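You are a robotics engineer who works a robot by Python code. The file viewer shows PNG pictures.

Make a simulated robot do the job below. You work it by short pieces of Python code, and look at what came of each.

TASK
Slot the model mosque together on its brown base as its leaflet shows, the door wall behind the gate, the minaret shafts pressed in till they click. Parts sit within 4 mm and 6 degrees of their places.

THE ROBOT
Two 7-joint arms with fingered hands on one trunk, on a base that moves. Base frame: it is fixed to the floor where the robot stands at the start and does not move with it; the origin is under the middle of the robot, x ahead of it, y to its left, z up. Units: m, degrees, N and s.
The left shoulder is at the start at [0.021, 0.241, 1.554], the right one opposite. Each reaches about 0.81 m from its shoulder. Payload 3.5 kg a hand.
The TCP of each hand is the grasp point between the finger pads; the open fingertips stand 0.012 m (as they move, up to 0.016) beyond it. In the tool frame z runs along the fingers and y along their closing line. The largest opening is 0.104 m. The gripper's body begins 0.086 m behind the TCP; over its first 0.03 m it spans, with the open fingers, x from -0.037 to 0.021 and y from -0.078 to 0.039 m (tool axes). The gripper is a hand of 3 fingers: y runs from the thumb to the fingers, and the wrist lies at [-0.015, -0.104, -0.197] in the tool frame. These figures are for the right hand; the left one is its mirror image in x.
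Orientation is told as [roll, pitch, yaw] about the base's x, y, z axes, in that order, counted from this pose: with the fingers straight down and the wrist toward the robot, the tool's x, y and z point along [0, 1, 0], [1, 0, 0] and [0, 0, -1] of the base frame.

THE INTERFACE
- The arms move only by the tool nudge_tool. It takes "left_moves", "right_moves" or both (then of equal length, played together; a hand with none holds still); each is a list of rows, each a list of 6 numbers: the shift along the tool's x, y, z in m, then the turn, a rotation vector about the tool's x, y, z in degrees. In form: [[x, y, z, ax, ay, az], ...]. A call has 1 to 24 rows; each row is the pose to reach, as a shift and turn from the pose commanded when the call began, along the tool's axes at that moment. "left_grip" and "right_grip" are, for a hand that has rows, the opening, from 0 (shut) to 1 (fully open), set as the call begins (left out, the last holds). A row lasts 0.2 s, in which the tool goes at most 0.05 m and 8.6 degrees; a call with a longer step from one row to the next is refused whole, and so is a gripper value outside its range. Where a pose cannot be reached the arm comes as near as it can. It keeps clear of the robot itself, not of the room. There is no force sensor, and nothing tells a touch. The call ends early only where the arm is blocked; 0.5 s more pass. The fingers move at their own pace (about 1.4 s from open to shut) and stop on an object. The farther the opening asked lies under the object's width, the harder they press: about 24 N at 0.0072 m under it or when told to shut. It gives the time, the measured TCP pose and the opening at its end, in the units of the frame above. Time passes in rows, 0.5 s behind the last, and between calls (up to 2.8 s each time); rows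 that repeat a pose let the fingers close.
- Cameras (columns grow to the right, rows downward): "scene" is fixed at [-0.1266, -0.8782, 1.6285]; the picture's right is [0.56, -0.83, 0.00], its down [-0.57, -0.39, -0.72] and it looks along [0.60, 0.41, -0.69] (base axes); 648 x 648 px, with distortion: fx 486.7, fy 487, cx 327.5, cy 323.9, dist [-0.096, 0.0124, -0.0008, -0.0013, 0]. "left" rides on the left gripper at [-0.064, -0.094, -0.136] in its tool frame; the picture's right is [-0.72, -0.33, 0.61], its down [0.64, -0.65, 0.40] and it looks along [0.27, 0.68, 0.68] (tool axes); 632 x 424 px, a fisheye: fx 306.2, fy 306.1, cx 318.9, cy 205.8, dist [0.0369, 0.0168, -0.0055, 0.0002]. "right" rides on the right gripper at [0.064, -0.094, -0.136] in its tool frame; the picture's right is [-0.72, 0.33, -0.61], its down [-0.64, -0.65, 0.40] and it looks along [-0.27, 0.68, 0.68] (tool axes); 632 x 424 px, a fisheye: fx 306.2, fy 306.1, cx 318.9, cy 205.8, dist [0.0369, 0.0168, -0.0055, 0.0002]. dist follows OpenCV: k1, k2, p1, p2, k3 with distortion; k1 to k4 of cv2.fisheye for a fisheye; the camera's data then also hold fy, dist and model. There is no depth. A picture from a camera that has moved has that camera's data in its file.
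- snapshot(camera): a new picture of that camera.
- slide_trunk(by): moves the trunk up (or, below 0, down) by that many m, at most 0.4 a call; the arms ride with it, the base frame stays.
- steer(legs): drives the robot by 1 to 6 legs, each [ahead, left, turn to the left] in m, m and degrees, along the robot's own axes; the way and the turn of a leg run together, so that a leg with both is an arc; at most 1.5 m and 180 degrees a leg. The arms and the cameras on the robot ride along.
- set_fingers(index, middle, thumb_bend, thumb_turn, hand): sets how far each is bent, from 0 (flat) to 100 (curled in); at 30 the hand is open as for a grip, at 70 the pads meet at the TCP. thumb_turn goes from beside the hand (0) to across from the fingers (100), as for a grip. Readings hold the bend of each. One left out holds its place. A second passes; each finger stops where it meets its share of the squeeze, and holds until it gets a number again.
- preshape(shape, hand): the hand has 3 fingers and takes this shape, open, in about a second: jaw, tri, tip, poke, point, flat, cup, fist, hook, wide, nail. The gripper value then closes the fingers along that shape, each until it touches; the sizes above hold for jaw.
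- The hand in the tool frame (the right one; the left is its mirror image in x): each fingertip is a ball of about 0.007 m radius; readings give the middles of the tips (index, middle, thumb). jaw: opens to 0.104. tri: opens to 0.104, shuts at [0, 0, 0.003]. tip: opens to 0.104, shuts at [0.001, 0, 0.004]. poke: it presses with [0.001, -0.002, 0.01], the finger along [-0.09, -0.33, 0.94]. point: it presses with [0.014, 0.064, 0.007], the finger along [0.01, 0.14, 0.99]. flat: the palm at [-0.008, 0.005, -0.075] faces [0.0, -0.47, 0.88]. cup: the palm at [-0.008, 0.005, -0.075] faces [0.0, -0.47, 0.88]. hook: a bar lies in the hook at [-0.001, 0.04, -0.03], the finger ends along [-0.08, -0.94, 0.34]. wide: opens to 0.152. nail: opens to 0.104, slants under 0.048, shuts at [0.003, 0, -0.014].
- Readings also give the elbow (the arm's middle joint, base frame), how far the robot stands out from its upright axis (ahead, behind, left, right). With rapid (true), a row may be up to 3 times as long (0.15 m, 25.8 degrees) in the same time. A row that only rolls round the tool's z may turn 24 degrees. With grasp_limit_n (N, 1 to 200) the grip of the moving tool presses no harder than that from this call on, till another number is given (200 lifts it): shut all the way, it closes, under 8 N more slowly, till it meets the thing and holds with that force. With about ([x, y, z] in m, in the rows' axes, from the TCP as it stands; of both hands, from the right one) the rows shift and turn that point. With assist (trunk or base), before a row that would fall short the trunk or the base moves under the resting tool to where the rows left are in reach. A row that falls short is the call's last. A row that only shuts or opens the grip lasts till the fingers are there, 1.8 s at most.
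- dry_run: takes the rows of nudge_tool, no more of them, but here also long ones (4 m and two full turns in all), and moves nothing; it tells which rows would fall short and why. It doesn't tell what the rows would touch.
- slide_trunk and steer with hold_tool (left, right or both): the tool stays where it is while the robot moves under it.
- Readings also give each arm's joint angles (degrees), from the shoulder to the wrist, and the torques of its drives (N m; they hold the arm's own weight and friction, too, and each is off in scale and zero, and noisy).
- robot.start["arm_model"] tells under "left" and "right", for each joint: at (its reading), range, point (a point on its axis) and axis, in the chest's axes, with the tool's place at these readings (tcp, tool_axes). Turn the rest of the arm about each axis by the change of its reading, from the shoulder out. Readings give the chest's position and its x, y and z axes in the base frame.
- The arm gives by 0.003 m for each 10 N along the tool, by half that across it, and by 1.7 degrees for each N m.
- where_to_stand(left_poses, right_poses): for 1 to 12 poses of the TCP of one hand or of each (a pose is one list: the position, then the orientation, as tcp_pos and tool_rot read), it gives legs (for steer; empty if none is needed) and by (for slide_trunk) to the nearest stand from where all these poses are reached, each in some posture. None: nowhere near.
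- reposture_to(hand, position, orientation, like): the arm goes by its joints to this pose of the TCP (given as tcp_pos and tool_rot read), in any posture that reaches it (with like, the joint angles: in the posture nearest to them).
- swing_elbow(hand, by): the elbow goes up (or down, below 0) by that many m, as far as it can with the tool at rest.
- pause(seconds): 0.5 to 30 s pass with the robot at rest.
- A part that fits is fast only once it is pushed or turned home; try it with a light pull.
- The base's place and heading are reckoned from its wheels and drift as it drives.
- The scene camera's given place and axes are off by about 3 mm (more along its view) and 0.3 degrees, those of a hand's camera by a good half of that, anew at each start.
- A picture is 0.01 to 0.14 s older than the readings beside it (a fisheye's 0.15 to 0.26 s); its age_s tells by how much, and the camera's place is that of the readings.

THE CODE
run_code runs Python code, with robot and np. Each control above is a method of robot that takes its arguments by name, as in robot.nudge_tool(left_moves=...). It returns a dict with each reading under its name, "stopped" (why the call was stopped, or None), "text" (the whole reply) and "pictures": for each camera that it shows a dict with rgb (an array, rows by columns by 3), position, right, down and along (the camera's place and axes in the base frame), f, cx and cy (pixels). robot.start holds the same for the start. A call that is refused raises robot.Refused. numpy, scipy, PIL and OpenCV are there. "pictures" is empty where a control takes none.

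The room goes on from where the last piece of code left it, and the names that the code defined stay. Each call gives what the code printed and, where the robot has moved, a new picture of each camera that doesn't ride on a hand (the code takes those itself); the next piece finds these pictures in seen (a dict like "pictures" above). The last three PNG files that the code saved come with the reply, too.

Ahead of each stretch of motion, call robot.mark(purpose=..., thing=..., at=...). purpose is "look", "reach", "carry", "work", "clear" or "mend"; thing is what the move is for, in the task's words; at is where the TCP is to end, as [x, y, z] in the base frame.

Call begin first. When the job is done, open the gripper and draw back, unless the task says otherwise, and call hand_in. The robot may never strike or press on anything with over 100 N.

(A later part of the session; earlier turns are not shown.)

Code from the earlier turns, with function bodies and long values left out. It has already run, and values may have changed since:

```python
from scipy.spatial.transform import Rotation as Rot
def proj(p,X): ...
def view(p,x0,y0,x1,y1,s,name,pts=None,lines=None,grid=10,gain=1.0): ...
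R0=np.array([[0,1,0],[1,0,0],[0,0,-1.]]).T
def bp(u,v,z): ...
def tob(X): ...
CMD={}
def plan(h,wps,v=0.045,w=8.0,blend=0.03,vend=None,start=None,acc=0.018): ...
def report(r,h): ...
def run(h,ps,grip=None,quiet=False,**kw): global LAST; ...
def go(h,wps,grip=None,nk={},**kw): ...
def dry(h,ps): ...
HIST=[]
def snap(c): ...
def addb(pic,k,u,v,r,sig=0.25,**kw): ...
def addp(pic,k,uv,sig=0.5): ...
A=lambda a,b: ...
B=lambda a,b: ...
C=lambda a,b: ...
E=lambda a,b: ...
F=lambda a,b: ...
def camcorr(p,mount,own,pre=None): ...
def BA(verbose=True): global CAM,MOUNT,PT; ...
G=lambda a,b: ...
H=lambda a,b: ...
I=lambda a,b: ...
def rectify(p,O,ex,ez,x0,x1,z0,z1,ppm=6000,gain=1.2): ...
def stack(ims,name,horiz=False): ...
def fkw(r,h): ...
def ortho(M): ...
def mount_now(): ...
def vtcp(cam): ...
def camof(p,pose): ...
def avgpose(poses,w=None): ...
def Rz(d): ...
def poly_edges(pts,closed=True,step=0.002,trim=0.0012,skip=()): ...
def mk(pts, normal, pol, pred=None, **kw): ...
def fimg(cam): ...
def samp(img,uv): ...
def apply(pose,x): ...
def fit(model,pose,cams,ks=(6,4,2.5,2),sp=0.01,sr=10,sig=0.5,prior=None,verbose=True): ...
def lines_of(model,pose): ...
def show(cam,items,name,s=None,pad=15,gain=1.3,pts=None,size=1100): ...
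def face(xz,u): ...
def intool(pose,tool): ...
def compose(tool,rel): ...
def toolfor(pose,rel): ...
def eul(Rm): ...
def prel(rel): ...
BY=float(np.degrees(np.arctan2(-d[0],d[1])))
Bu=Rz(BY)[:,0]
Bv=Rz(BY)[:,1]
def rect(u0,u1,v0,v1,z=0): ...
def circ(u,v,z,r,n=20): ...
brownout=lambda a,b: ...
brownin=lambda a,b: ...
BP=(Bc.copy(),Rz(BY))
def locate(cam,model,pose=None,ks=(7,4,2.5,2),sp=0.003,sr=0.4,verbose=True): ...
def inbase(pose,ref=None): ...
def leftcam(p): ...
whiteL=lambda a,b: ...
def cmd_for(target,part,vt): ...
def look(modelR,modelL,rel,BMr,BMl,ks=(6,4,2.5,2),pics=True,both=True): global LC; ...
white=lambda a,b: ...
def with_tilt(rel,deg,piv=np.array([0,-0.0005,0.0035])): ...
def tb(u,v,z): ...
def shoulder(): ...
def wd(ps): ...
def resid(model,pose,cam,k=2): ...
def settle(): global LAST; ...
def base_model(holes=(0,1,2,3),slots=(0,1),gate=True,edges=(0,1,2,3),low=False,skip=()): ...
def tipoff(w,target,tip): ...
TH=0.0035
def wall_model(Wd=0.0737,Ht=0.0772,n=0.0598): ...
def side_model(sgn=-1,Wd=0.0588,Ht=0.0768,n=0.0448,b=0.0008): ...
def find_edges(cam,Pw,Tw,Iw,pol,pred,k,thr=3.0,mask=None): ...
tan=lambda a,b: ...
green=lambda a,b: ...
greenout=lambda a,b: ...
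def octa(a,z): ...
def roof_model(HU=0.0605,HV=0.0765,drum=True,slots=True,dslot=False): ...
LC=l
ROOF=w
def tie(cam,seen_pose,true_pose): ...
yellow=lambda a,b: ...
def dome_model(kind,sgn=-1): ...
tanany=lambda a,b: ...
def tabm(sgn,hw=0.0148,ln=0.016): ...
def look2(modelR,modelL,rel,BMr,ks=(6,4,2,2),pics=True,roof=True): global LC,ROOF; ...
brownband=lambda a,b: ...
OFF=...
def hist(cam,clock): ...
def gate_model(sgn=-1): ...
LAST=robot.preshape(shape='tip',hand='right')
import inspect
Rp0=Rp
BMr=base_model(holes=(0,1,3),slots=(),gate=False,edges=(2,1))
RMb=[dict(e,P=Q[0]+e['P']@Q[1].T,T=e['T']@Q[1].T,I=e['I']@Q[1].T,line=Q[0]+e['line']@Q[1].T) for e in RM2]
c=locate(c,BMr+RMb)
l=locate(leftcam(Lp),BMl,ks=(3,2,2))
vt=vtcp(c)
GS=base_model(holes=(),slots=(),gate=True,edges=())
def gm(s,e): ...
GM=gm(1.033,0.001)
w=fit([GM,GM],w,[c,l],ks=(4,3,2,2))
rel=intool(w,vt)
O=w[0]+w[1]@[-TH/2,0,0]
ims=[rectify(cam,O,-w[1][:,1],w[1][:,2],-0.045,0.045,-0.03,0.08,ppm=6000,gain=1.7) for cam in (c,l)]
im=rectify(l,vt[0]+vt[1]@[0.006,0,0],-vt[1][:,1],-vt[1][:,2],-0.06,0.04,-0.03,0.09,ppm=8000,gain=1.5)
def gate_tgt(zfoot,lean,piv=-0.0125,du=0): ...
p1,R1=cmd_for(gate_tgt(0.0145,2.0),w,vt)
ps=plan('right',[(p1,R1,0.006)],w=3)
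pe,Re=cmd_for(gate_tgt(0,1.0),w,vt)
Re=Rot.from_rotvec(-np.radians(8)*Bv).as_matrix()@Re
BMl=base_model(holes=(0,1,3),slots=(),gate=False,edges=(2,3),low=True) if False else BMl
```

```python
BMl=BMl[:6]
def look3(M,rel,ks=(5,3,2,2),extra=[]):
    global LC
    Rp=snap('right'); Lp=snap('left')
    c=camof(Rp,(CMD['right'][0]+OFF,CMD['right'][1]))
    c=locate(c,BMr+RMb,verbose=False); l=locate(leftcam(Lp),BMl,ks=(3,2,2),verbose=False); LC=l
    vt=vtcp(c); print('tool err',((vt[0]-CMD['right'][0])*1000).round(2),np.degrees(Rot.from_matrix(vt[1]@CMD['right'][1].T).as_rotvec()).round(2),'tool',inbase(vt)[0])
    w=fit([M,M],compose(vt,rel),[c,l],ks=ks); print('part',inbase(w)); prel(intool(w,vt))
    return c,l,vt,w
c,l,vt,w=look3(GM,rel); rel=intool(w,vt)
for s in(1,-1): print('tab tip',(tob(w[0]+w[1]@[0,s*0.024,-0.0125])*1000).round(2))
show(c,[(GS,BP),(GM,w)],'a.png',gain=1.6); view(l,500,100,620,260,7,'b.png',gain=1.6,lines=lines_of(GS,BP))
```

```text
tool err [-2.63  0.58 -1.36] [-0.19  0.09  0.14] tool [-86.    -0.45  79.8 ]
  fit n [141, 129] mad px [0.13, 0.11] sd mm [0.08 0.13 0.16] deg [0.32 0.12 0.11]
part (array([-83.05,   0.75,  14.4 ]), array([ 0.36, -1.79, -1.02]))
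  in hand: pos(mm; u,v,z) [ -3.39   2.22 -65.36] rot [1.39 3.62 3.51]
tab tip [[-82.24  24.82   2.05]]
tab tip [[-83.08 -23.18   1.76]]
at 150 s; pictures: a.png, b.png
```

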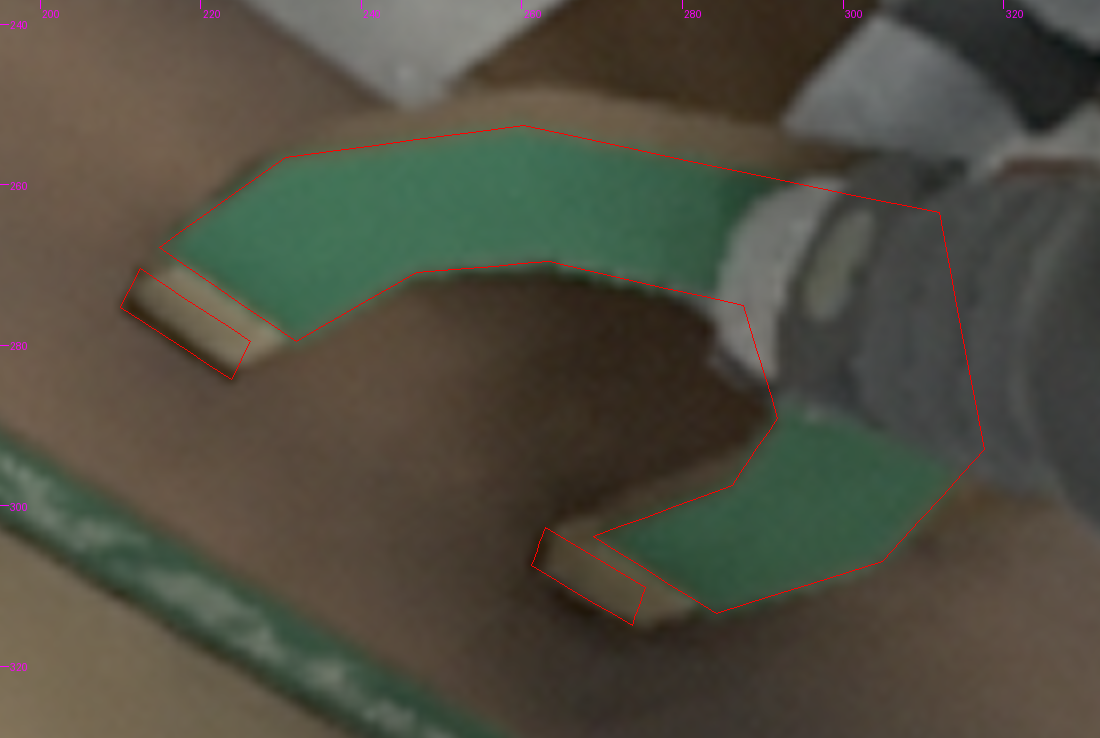

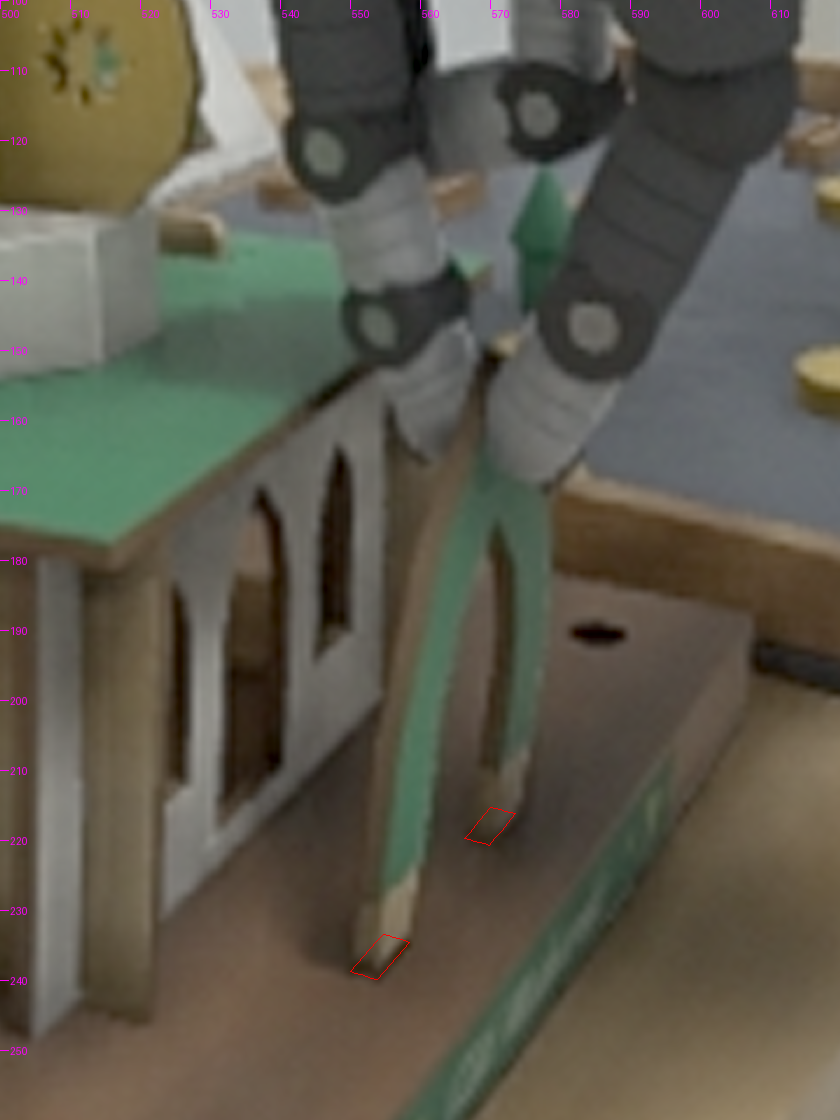

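```python
pa,Ra=cmd_for(gate_tgt(0.0138,2.0),w,vt); pb,Rb=cmd_for(gate_tgt(0.0085,2.0),w,vt)
run('right',[(pa,Ra),((pa+pb)/2+[0,0,0.0005],Ra),(pb,Rb)]); settle()
c,l,vt,w=look3(GM,rel,ks=(4,3,2,2)); rel=intool(w,vt)
for s in(1,-1): print('tab tip',(tob(w[0]+w[1]@[0,s*0.024,-0.0125])*1000).round(2))
show(c,[(GS,BP),(GM,w)],'a.png',gain=1.6); view(l,500,100,620,260,7,'b.png',gain=1.6)
```

```text
t=150.9 right stop=None cmd=[ 0.4802 -0.164   0.9203] rpy=[ -0.8  -5.7 -16.1] err(mm)=[-2.3  0.3 -2.3] rot err=[-0.1 -0.2  0.1] w=0.0006 q=[54.0, 11.8, -94.3, 109.1, 11.2, -113.2, 113.4] elbow=[0.4134, -0.4159, 1.1153]
t=151.4 right stop=None cmd=[ 0.4802 -0.164   0.9203] rpy=[ -0.8  -5.7 -16.1] err(mm)=[-2.4  0.1 -2.3] rot err=[-0.1 -0.1  0.1] w=0.0006 q=[54.0, 11.8, -94.3, 109.1, 11.2, -113.2, 113.4] elbow=[0.4134, -0.4159, 1.1153]
tool err [-1.98  0.36 -1.8 ] [-0.46 -0.2  -0.05] tool [-84.63  -0.92  73.45]
  fit n [144, 125] mad px [0.14, 0.13] sd mm [0.08 0.13 0.15] deg [0.31 0.12 0.11]
part (array([-82.31,   0.05,   8.06]), array([ 0.02, -1.25, -0.22]))
  in hand: pos(mm; u,v,z) [ -4.65   2.51 -65.22] rot [1.61 4.72 3.5 ]
tab tip [[-81.95  24.05  -4.42]]
tab tip [[-82.13 -23.95  -4.44]]
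at 151 s; pictures: scene, a.png, b.png
```

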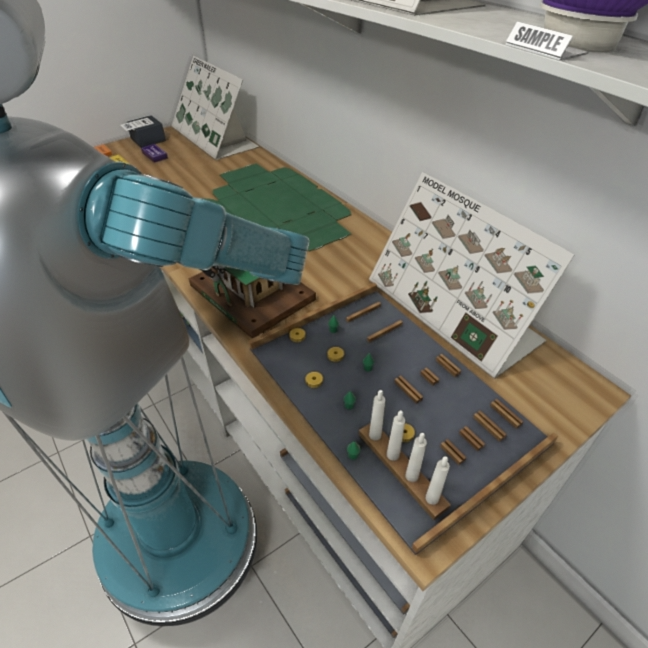

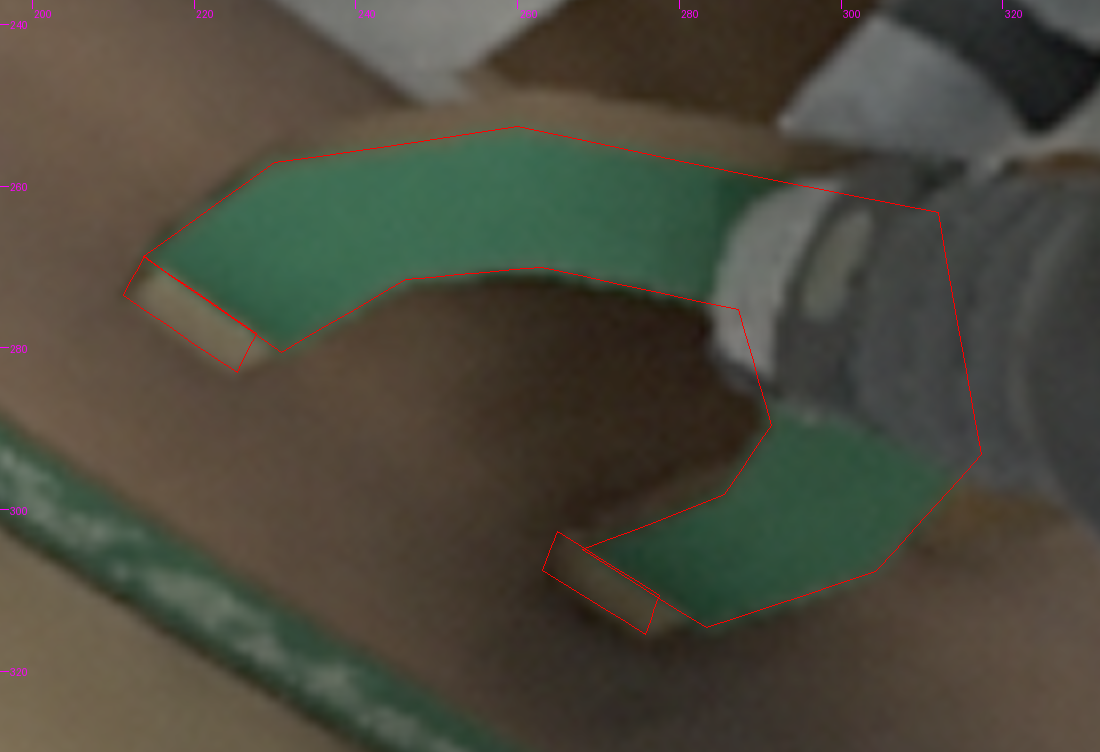

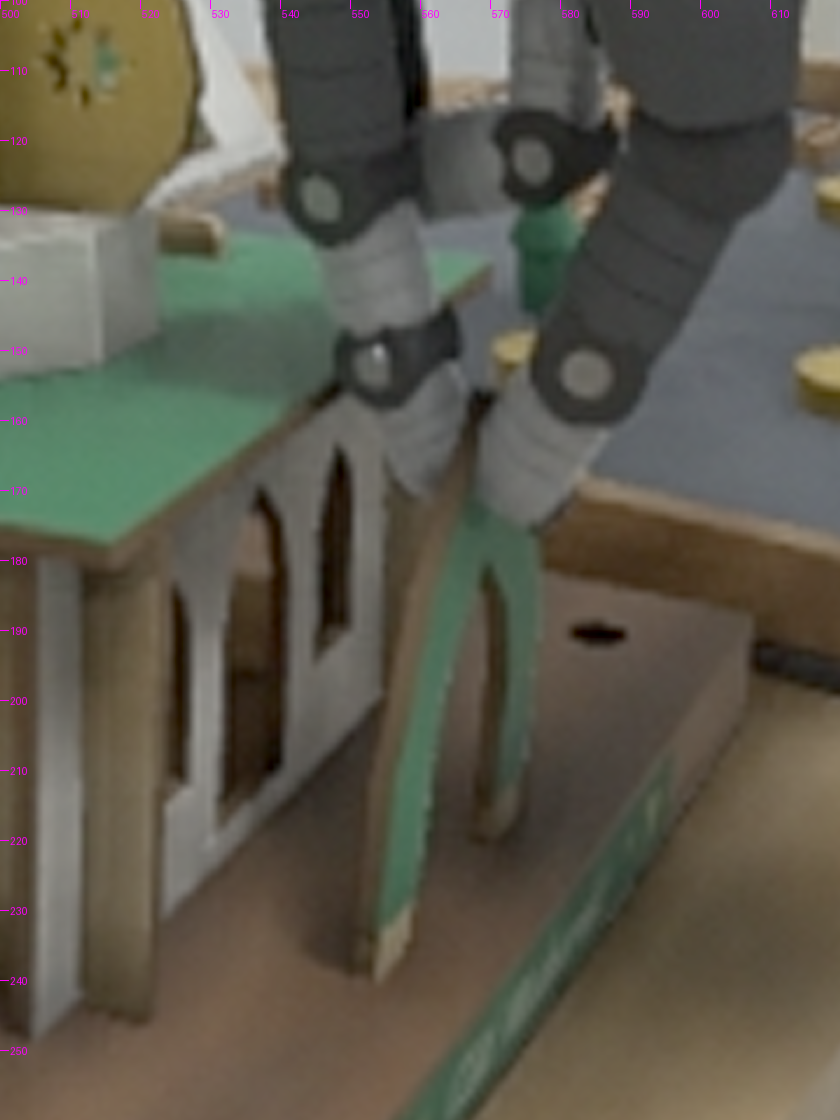

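```python
pc,Rc=CMD['right']; piv=np.array([0,-0.0005,0.0035])
c0=pc+Rc@piv; c1=c0+0.0004*Bu+[0,0,-0.0086]
ps=[]
for t in (0.25,0.55,0.85,1.0):
    Rr=Rot.from_rotvec(-np.radians(6.3)*min(1,t*1.15)*Bv).as_matrix()@Rc; ps.append((c0+(c1-c0)*t-Rr@piv,Rr))
robot.mark(purpose='work',thing='gate',at=list(ps[-1][0]))
run('right',ps); settle()
c,l,vt,w=look3(GM,intool((w[0]-[0,0,0.008],w[1]),(vt[0]+ps[-1][0]-pc,ps[-1][1]@Rc.T@vt[1])),ks=(4,3,2,2)); rel=intool(w,vt)
show(c,[(GS,BP),(GM,w)],'a.png',gain=1.6); view(l,500,100,620,260,7,'b.png',gain=1.6)
```

```text
t=152.3 right stop=None cmd=[ 0.4802 -0.164   0.9117] rpy=[ -0.4 -12.  -16.1] err(mm)=[-1.7 -1.5 -1.5] rot err=[ 0.2  0.1 -0. ] w=0.001 q=[54.2, 9.9, -99.7, 107.4, 6.2, -114.8, 117.1] elbow=[0.4133, -0.4051, 1.1134]
t=152.8 right stop=None cmd=[ 0.4802 -0.164   0.9117] rpy=[ -0.4 -12.  -16.1] err(mm)=[-1.8 -1.5 -1.6] rot err=[ 0.2  0.2 -0. ] w=0.001 q=[54.1, 9.9, -99.6, 107.4, 6.2, -114.8, 117.0] elbow=[0.4107, -0.4057, 1.1133]
tool err [-2.11  0.86 -0.46] [-0.2   0.09 -0.13] tool [-84.85  -0.46  66.19]
  fit n [144, 127] mad px [0.12, 0.16] sd mm [0.08 0.13 0.13] deg [0.29 0.14 0.11]
part (array([-82.12,   0.48,   0.92]), array([-0.15, -1.17,  0.39]))
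  in hand: pos(mm; u,v,z) [-10.95   1.86 -64.38] rot [ 1.39 10.73  4.33]
at 153 s; pictures: scene, a.png, b.png
```

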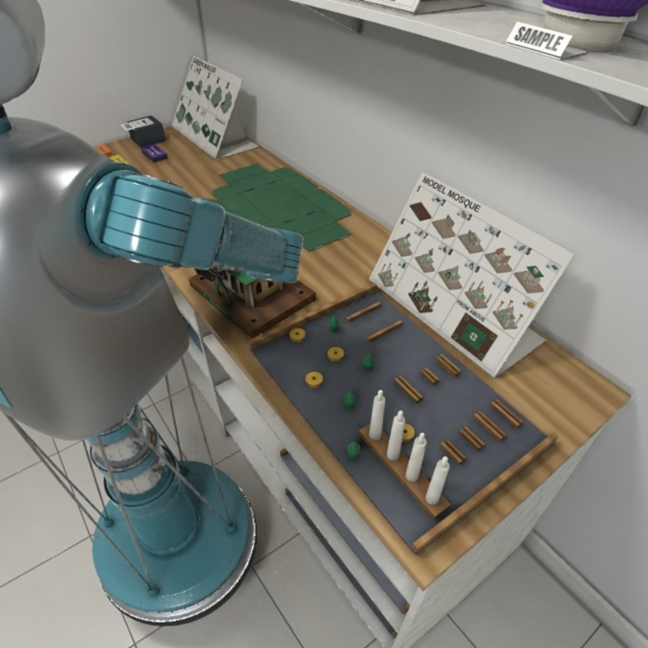

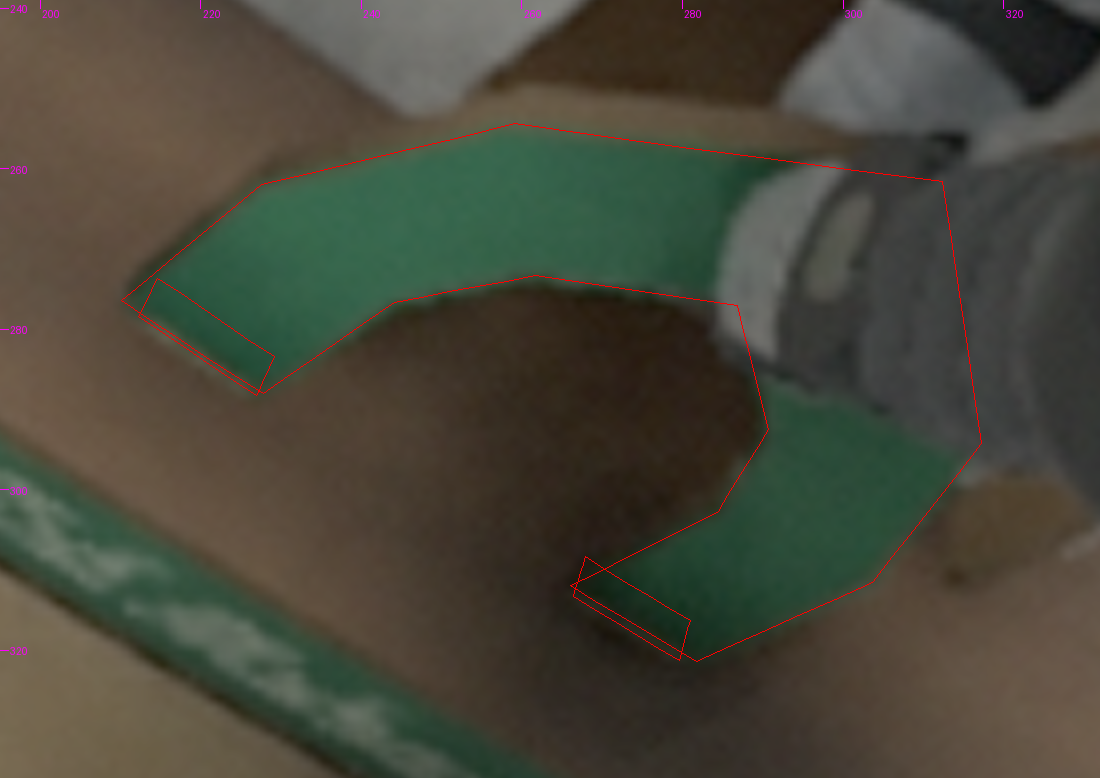

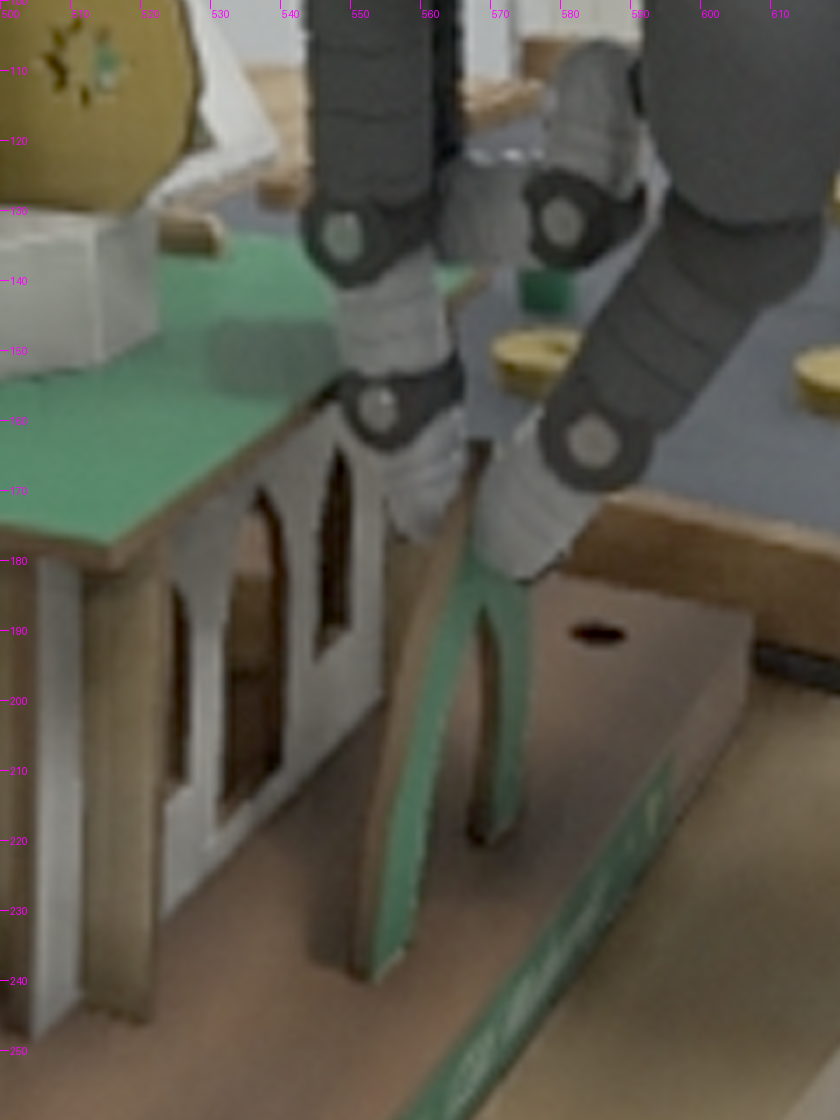

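```python
pc,Rc=CMD['right']
run('right',[(pc+[0,0,-0.0016],Rc)]); settle()
c,l,vt,w=look3(GM,rel,ks=(3,2,2)); rel=intool(w,vt)
view(c,190,240,330,330,8,'a.png',gain=1.8); view(l,500,100,620,260,7,'b.png',gain=1.6)
print(LAST['right_bend'],LAST['right_fingertips'])
```

```text
t=153.2 right stop=None cmd=[ 0.4802 -0.164   0.9101] rpy=[ -0.4 -12.  -16.1] err(mm)=[-0.8 -0.6  0.6] rot err=[ 0.2  0.1 -0. ] w=0.001 q=[54.0, 9.9, -99.7, 107.3, 6.1, -114.7, 117.1] elbow=[0.4107, -0.4057, 1.1133]
t=153.7 right stop=None cmd=[ 0.4802 -0.164   0.9101] rpy=[ -0.4 -12.  -16.1] err(mm)=[-0.9 -0.5  0.6] rot err=[ 0.2  0.1 -0. ] w=0.001 q=[54.0, 9.9, -99.7, 107.3, 6.1, -114.7, 117.1] elbow=[0.4107, -0.4057, 1.1133]
tool err [-1.98  0.64  0.39] [-0.17  0.02 -0.18] tool [-84.68  -0.65  65.44]
  fit n [138, 134] mad px [0.13, 0.15] sd mm [0.09 0.14 0.14] deg [0.34 0.14 0.11]
part (array([-82.18,   0.73,   0.79]), array([ 0.04, -0.98,  0.43]))
  in hand: pos(mm; u,v,z) [-11.14   2.22 -63.71] rot [ 1.55 10.98  4.42]
[70.0, 100.0, 70.0, 100.0] [[0.0014, 0.0072, 0.0039], [-0.008, -0.0024, -0.0579], [0.001, -0.0063, 0.0024]]
at 154 s; pictures: scene, a.png, b.png
```

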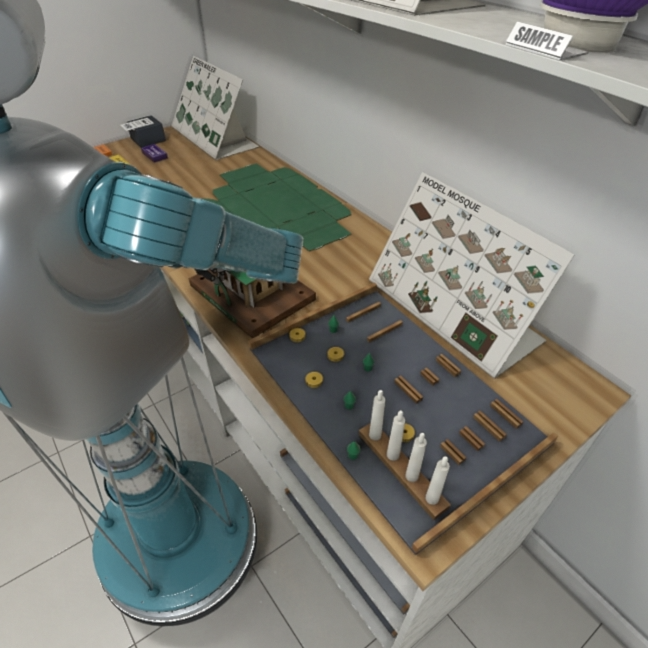

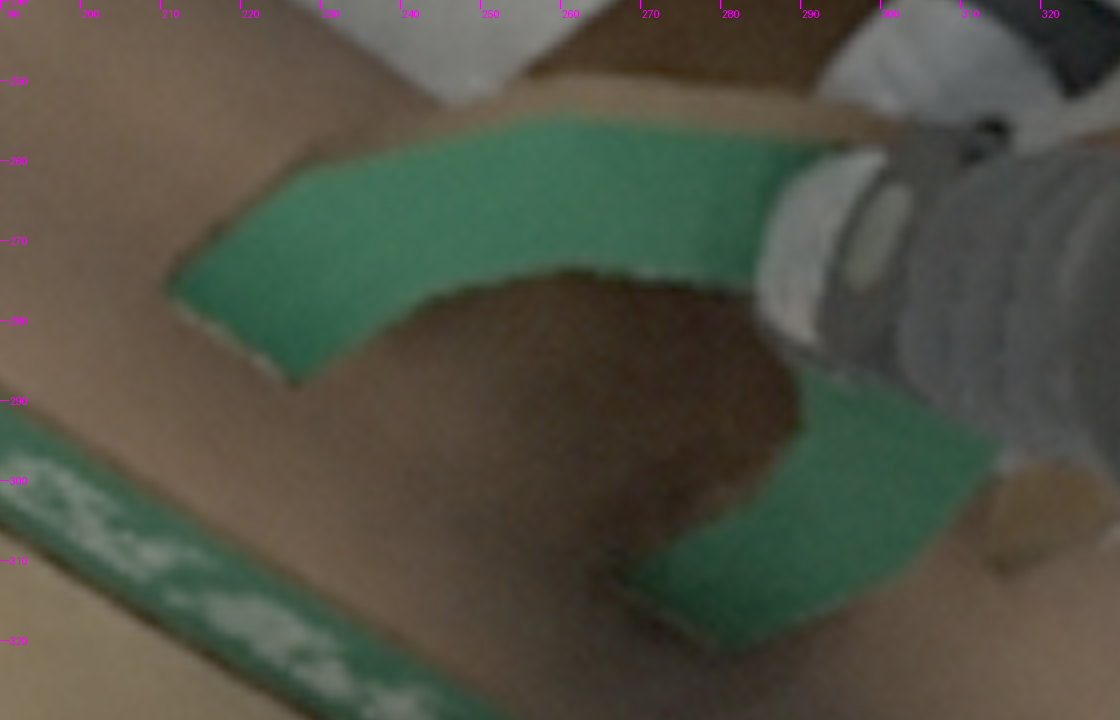

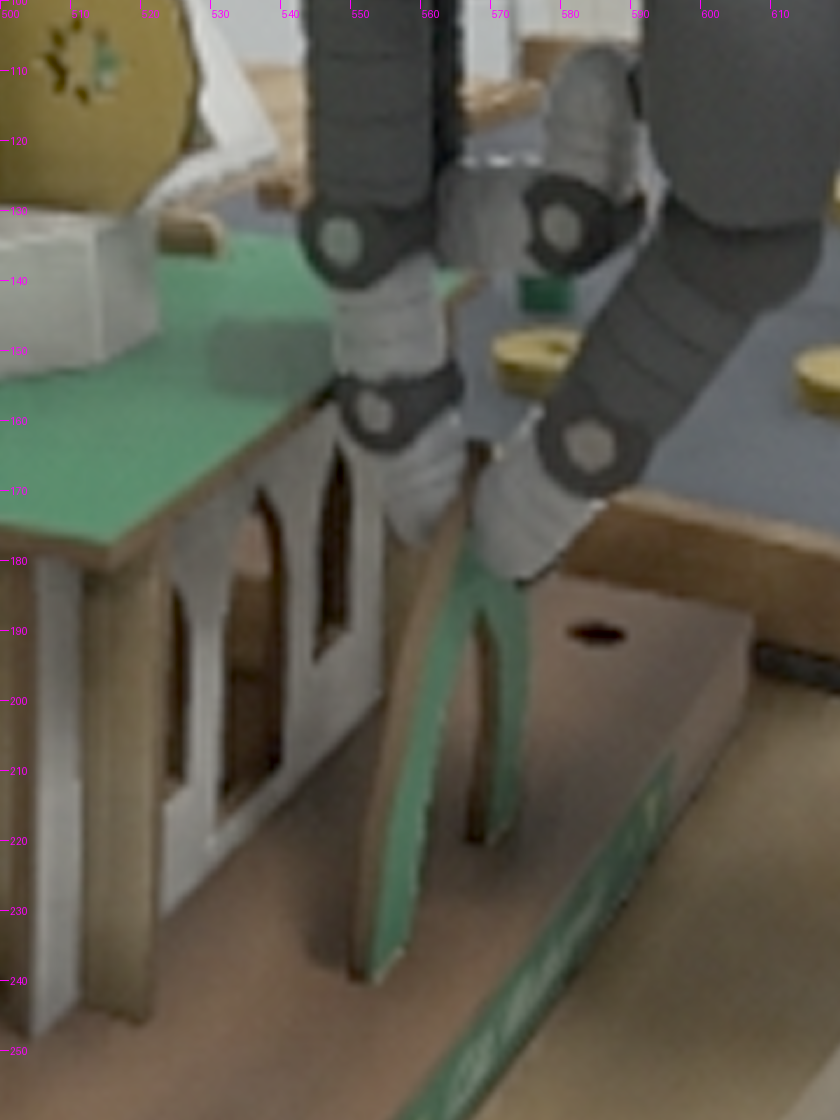

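```python
am=robot.start['arm_model']['right']
print(type(am), am.keys() if isinstance(am,dict) else len(am))
print(am)
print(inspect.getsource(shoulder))
view(Rp0,100,0,480,230,3,'a.png',gain=1.2)
view(seen['scene'],350,375,470,530,7,'b.png',gain=1.1)
```

```text
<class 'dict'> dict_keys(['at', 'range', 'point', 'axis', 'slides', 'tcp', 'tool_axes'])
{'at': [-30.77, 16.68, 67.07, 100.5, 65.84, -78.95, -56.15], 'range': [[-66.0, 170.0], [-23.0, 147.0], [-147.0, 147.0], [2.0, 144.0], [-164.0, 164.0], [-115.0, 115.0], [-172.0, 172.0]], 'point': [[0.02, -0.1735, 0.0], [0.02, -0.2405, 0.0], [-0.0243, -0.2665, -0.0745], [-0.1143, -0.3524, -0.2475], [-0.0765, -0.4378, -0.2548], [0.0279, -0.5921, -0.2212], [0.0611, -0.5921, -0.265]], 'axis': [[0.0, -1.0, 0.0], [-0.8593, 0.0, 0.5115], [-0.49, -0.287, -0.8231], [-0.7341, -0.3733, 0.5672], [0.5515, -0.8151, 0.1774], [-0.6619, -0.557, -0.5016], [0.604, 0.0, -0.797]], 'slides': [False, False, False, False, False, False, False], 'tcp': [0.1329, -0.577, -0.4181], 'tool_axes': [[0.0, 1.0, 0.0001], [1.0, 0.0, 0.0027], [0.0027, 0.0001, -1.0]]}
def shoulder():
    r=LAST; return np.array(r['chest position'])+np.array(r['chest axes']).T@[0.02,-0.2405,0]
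at 154 s; pictures: a.png, b.png
```

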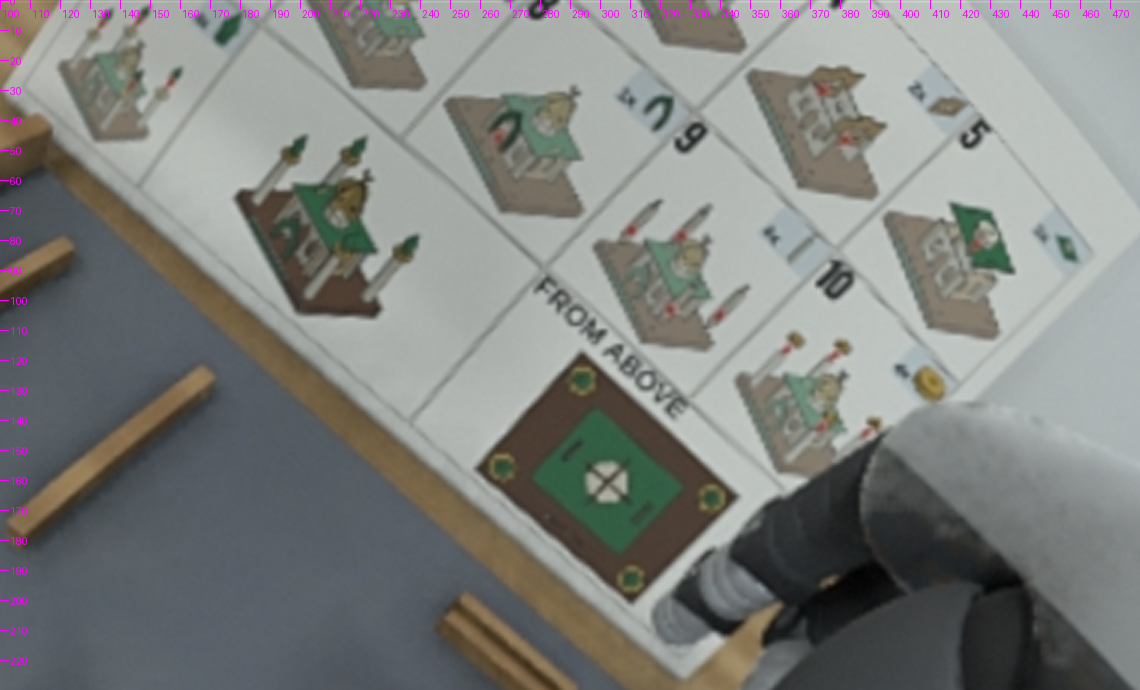

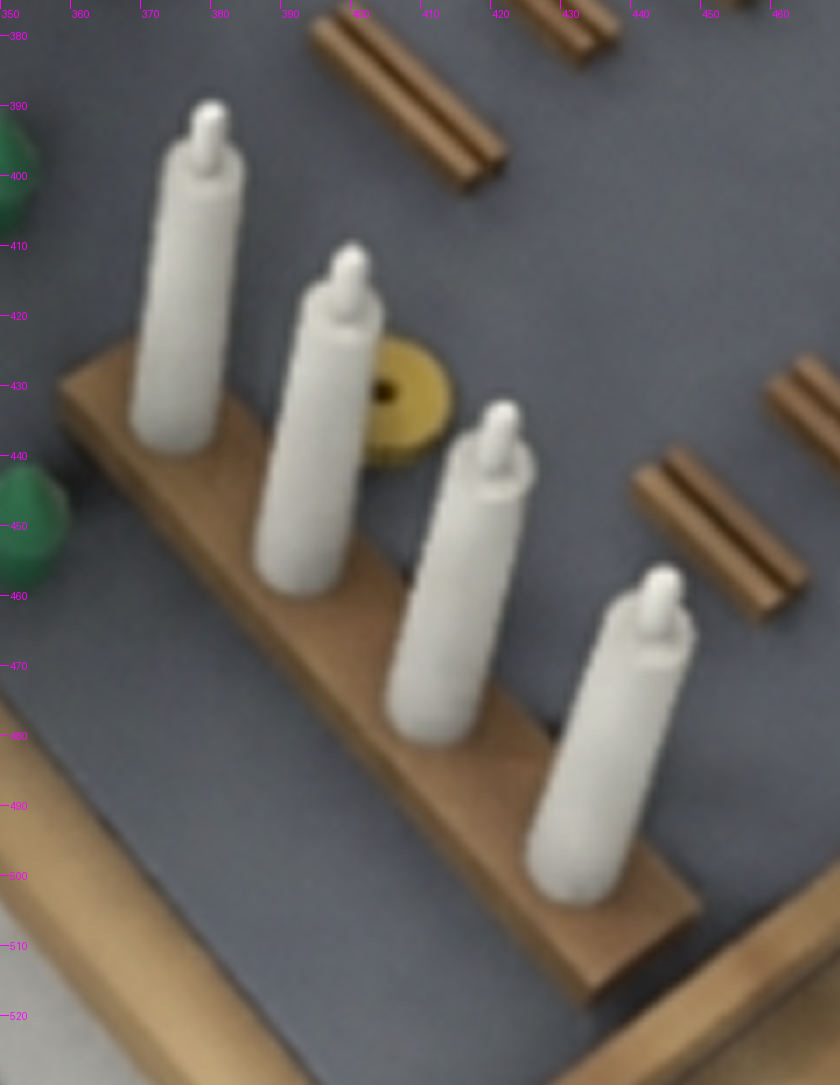

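```python
S0=np.array([[0.355,-0.665],[0.335,-0.714],[0.316,-0.763],[0.297,-0.812]])
P=np.array([[x,y,z] for x,y in S0 for z in(0.84,0.97)])
def inimg(p,P):
    uv=proj(p,P); H,W=p['rgb'].shape[:2]; d=(P-p['position'])@p['along']
    return (d>0)&(uv[:,0]>0)&(uv[:,0]<W)&(uv[:,1]>0)&(uv[:,1]<H)
for i,(cn,p) in enumerate(HIST):
    if cn=='scene': continue
    ok=inimg(p,P)
    if ok.sum()>=2: print(i,cn,p['r'].get('clock'),ok.astype(int),np.round(p['position'],3),proj(p,P[[0,1,6,7]]).round(0).tolist())
print(CAM.keys(), PT.keys())
```

```text
1 right 5.0 [1 1 1 1 1 1 1 1] [ 0.215 -0.686  1.158] [[181.0, 238.0], [226.0, 183.0], [248.0, 368.0], [323.0, 370.0]]
4 right 10.6 [1 1 1 1 1 1 1 1] [ 0.215 -0.686  1.158] [[182.0, 238.0], [227.0, 183.0], [248.0, 368.0], [324.0, 370.0]]
5 right 12.4 [1 0 1 0 0 0 0 0] [ 0.381 -0.729  1.09 ] [[7.0, 358.0], [-89.0, 360.0], [197.0, 475.0], [292.0, 560.0]]
19 right 28.7 [1 0 1 1 1 0 0 0] [ 0.342 -0.711  1.043] [[33.0, 302.0], [-66.0, 214.0], [247.0, 442.0], [410.0, 500.0]]
20 right 30.4 [1 0 1 1 1 0 0 0] [ 0.342 -0.711  1.043] [[33.0, 303.0], [-65.0, 216.0], [247.0, 442.0], [410.0, 500.0]]
114 right 152.8 [0 1 0 1 0 0 0 0] [ 0.38  -0.068  1.024] [[509.0, 438.0], [584.0, 415.0], [534.0, 456.0], [597.0, 437.0]]
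dict_keys(['S', 'L', 'R', 'L2', 'L3', 'L4', 'R4', 'R5']) dict_keys(['cap1', 'cap2', 'cap3', 'dAL', 'dAR', 'dBL', 'dBR', 'doorBL', 'doorBR', 'doorTL', 'doorTR', 'drum', 'gL', 'gR', 'gateT', 'hBL', 'hBR', 'hFL', 'hFR', 'ring1', 'ring2', 'ring3', 'ring4', 'roofL', 'roofR', 's1nL', 's1nR', 's2nL', 'sB', 'sF', 'side1TL', 'side2TL', 'starBL', 'starBR', 'starTL'])
at 154 s; pictures: none, as the robot has not moved
```

```python
for k,cm in CAM.items(): print(k,np.round(cm['position'],4),cm.get('r',{}).get('clock'), inimg(cm,P).astype(int))
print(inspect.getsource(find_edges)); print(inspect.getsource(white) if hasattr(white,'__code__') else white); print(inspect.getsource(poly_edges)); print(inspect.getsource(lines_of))
```

```text
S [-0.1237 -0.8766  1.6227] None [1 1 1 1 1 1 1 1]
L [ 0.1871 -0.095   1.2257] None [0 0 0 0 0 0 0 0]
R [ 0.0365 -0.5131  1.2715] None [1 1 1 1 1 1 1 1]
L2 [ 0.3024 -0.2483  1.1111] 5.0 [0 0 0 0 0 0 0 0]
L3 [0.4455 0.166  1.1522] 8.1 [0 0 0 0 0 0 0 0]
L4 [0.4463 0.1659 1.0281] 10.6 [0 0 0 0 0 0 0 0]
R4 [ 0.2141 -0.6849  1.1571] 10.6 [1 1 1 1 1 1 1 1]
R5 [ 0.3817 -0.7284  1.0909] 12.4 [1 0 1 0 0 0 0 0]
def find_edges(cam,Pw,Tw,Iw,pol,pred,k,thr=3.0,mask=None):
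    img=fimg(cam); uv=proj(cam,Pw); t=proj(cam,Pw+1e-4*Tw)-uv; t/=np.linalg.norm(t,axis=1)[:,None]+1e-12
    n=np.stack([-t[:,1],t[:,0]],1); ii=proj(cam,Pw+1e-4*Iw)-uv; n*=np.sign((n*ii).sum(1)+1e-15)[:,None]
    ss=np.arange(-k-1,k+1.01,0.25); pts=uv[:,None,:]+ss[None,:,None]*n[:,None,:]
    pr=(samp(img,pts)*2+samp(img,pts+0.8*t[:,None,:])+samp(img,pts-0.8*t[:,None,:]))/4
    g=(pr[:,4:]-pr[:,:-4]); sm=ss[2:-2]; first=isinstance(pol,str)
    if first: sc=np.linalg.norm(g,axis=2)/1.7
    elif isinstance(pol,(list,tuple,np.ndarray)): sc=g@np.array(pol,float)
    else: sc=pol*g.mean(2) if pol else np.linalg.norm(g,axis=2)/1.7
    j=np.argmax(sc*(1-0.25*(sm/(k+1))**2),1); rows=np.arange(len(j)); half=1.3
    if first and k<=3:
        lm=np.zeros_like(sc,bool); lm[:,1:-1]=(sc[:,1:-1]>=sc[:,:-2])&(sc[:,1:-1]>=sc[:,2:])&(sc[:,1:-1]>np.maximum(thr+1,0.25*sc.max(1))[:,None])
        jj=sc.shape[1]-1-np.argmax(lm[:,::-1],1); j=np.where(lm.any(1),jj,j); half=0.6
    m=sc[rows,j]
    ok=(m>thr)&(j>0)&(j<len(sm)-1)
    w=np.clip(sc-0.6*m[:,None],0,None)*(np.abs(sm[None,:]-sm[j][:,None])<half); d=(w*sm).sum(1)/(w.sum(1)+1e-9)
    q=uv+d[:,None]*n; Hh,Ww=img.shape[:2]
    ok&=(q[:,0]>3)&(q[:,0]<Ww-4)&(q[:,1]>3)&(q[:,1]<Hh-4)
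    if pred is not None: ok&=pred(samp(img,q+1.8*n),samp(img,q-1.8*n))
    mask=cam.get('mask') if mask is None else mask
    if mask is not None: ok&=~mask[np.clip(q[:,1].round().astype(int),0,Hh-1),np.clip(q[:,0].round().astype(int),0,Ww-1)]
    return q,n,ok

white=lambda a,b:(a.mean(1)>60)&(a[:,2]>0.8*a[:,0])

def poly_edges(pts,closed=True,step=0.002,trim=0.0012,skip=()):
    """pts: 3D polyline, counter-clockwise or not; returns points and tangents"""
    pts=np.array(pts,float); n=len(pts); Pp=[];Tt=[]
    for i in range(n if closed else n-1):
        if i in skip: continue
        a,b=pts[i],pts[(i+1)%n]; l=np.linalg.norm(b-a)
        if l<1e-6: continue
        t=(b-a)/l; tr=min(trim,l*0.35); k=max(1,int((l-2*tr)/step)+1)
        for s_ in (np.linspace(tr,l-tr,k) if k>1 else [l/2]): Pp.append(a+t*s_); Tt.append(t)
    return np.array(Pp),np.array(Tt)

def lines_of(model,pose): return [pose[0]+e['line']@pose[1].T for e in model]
at 154 s; pictures: none, as the robot has not moved
```

```python
def rev(cam,pose,secs=(),rims=(),pol=1,pred=None,step=0.002):
    """silhouette of a turned part. secs: (z0,r0,z1,r1[,pol,pred]); rims: (z,r,'near'|'far'|'all',pol,pred[,half angle])"""
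    q=pose[1].T@(cam['position']-pose[0]); az=np.arctan2(q[1],q[0]); d=np.hypot(q[0],q[1]); M=[]
    for s in secs:
        z0,r0,z1,r1=s[:4]; k=(r1-r0)/(z1-z0); cphi=(r0+k*(q[2]-z0))/d
        if abs(cphi)>0.97: continue
        for sg in(1,-1):
            a=az+sg*np.arccos(cphi); e=np.array([np.cos(a),np.sin(a),0]); A=e*r0+[0,0,z0]; B=e*r1+[0,0,z1]
            Pp,Tt=poly_edges([A,B],closed=False,step=step,trim=0.0005)
            M.append(dict(P=Pp,T=Tt,I=np.tile(-e,(len(Pp),1)),pol=s[4] if len(s)>4 else pol,pred=s[5] if len(s)>5 else pred,line=np.array([A,B])))
    for r_ in rims:
        z,r,part,pl,pd=r_[:5]; ha=np.radians(r_[5] if len(r_)>5 else 80); n=max(5,int(2*ha*r/0.0012))
        a={'near':az+np.linspace(-ha,ha,n),'far':az+np.pi+np.linspace(-ha,ha,n),'all':az+np.linspace(0,2*np.pi,max(10,int(2*np.pi*r/0.0012)))}[part]
        e=np.stack([np.cos(a),np.sin(a),0*a],1); Pp=e*r+[0,0,z]
        M.append(dict(P=Pp,T=np.stack([-np.sin(a),np.cos(a),0*a],1),I=-e,pol=pl,pred=pd,line=Pp))
    return M
SH=dict(r=0.0095,h=0.112,rp=0.004,hp=0.02)
wh=lambda a,b:(a.mean(1)>70)&(a[:,2]>0.8*a[:,0])&(a.mean(1)>b.mean(1)+12)
def shaft_m(cam,pose,S=None,top=True,zmax=None):
    S=S or SH
    secs=[(0.002,S['r'],zmax or S['h']-0.001,S['r'])]; rims=[(0,S['r'],'near',1,wh)]
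    if top: rims+=[(S['h'],S['r'],'far',1,wh),(S['h']+S['hp'],S['rp'],'far',1,wh)]; secs+=[(S['h']+S['hp']*0.6,S['rp'],S['h']+S['hp']-0.001,S['rp'])]
    return rev(cam,pose,secs,rims,1,wh)
Sn=dict(CAM['S']); Sn['rgb']=seen['scene']['rgb']; Sn.pop('_f',None)
print([k for k in CAM['S'].keys()])
cams=[CAM['S'],CAM['R4'],CAM['R']]
SP=[]
for x,y in S0:
    ps_=(np.array([x,y,0.84]),np.eye(3))
    for ks in((8,5),(4,3),(2,2)): ps_=fit([shaft_m(cm,ps_) for cm in cams[:2]],ps_,cams[:2],ks=ks,sr=1,verbose=ks==(2,2))
    SP.append(ps_); print(ps_[0],eul(ps_[1]))
show(cams[0],[(shaft_m(cams[0],p),p) for p in SP],'a.png',gain=1); show(cams[1],[(shaft_m(cams[1],p),p) for p in SP],'b.png',gain=1)
```

```text
['position', 'right', 'down', 'along', 'f', 'cx', 'cy', 'fy', 'dist', 'model', 'age_s', 'rgb', '_f']
  fit n [167, 166] mad px [0.39, 0.5] sd mm [0.28 0.15 0.55] deg [0.09 0.14 1.  ]
[ 0.347  -0.6662  0.8496] [ 0.1279 -0.6256 -0.0136]
  fit n [166, 164] mad px [0.42, 0.6] sd mm [0.21 0.14 0.36] deg [0.09 0.12 1.  ]
[ 0.329  -0.7141  0.8466] [-0.269   0.1003 -0.0509]
  fit n [165, 123] mad px [0.52, 0.37] sd mm [0.16 0.16 0.34] deg [0.1 0.1 1. ]
[ 0.3101 -0.7621  0.8461] [-0.2032  0.5838 -0.0368]
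  fit n [165, 123] mad px [0.52, 0.29] sd mm [0.13 0.16 0.22] deg [0.1  0.09 1.  ]
[ 0.2916 -0.8105  0.8445] [-0.1648  0.6983  0.1304]
at 154 s; pictures: a.png, b.png
```

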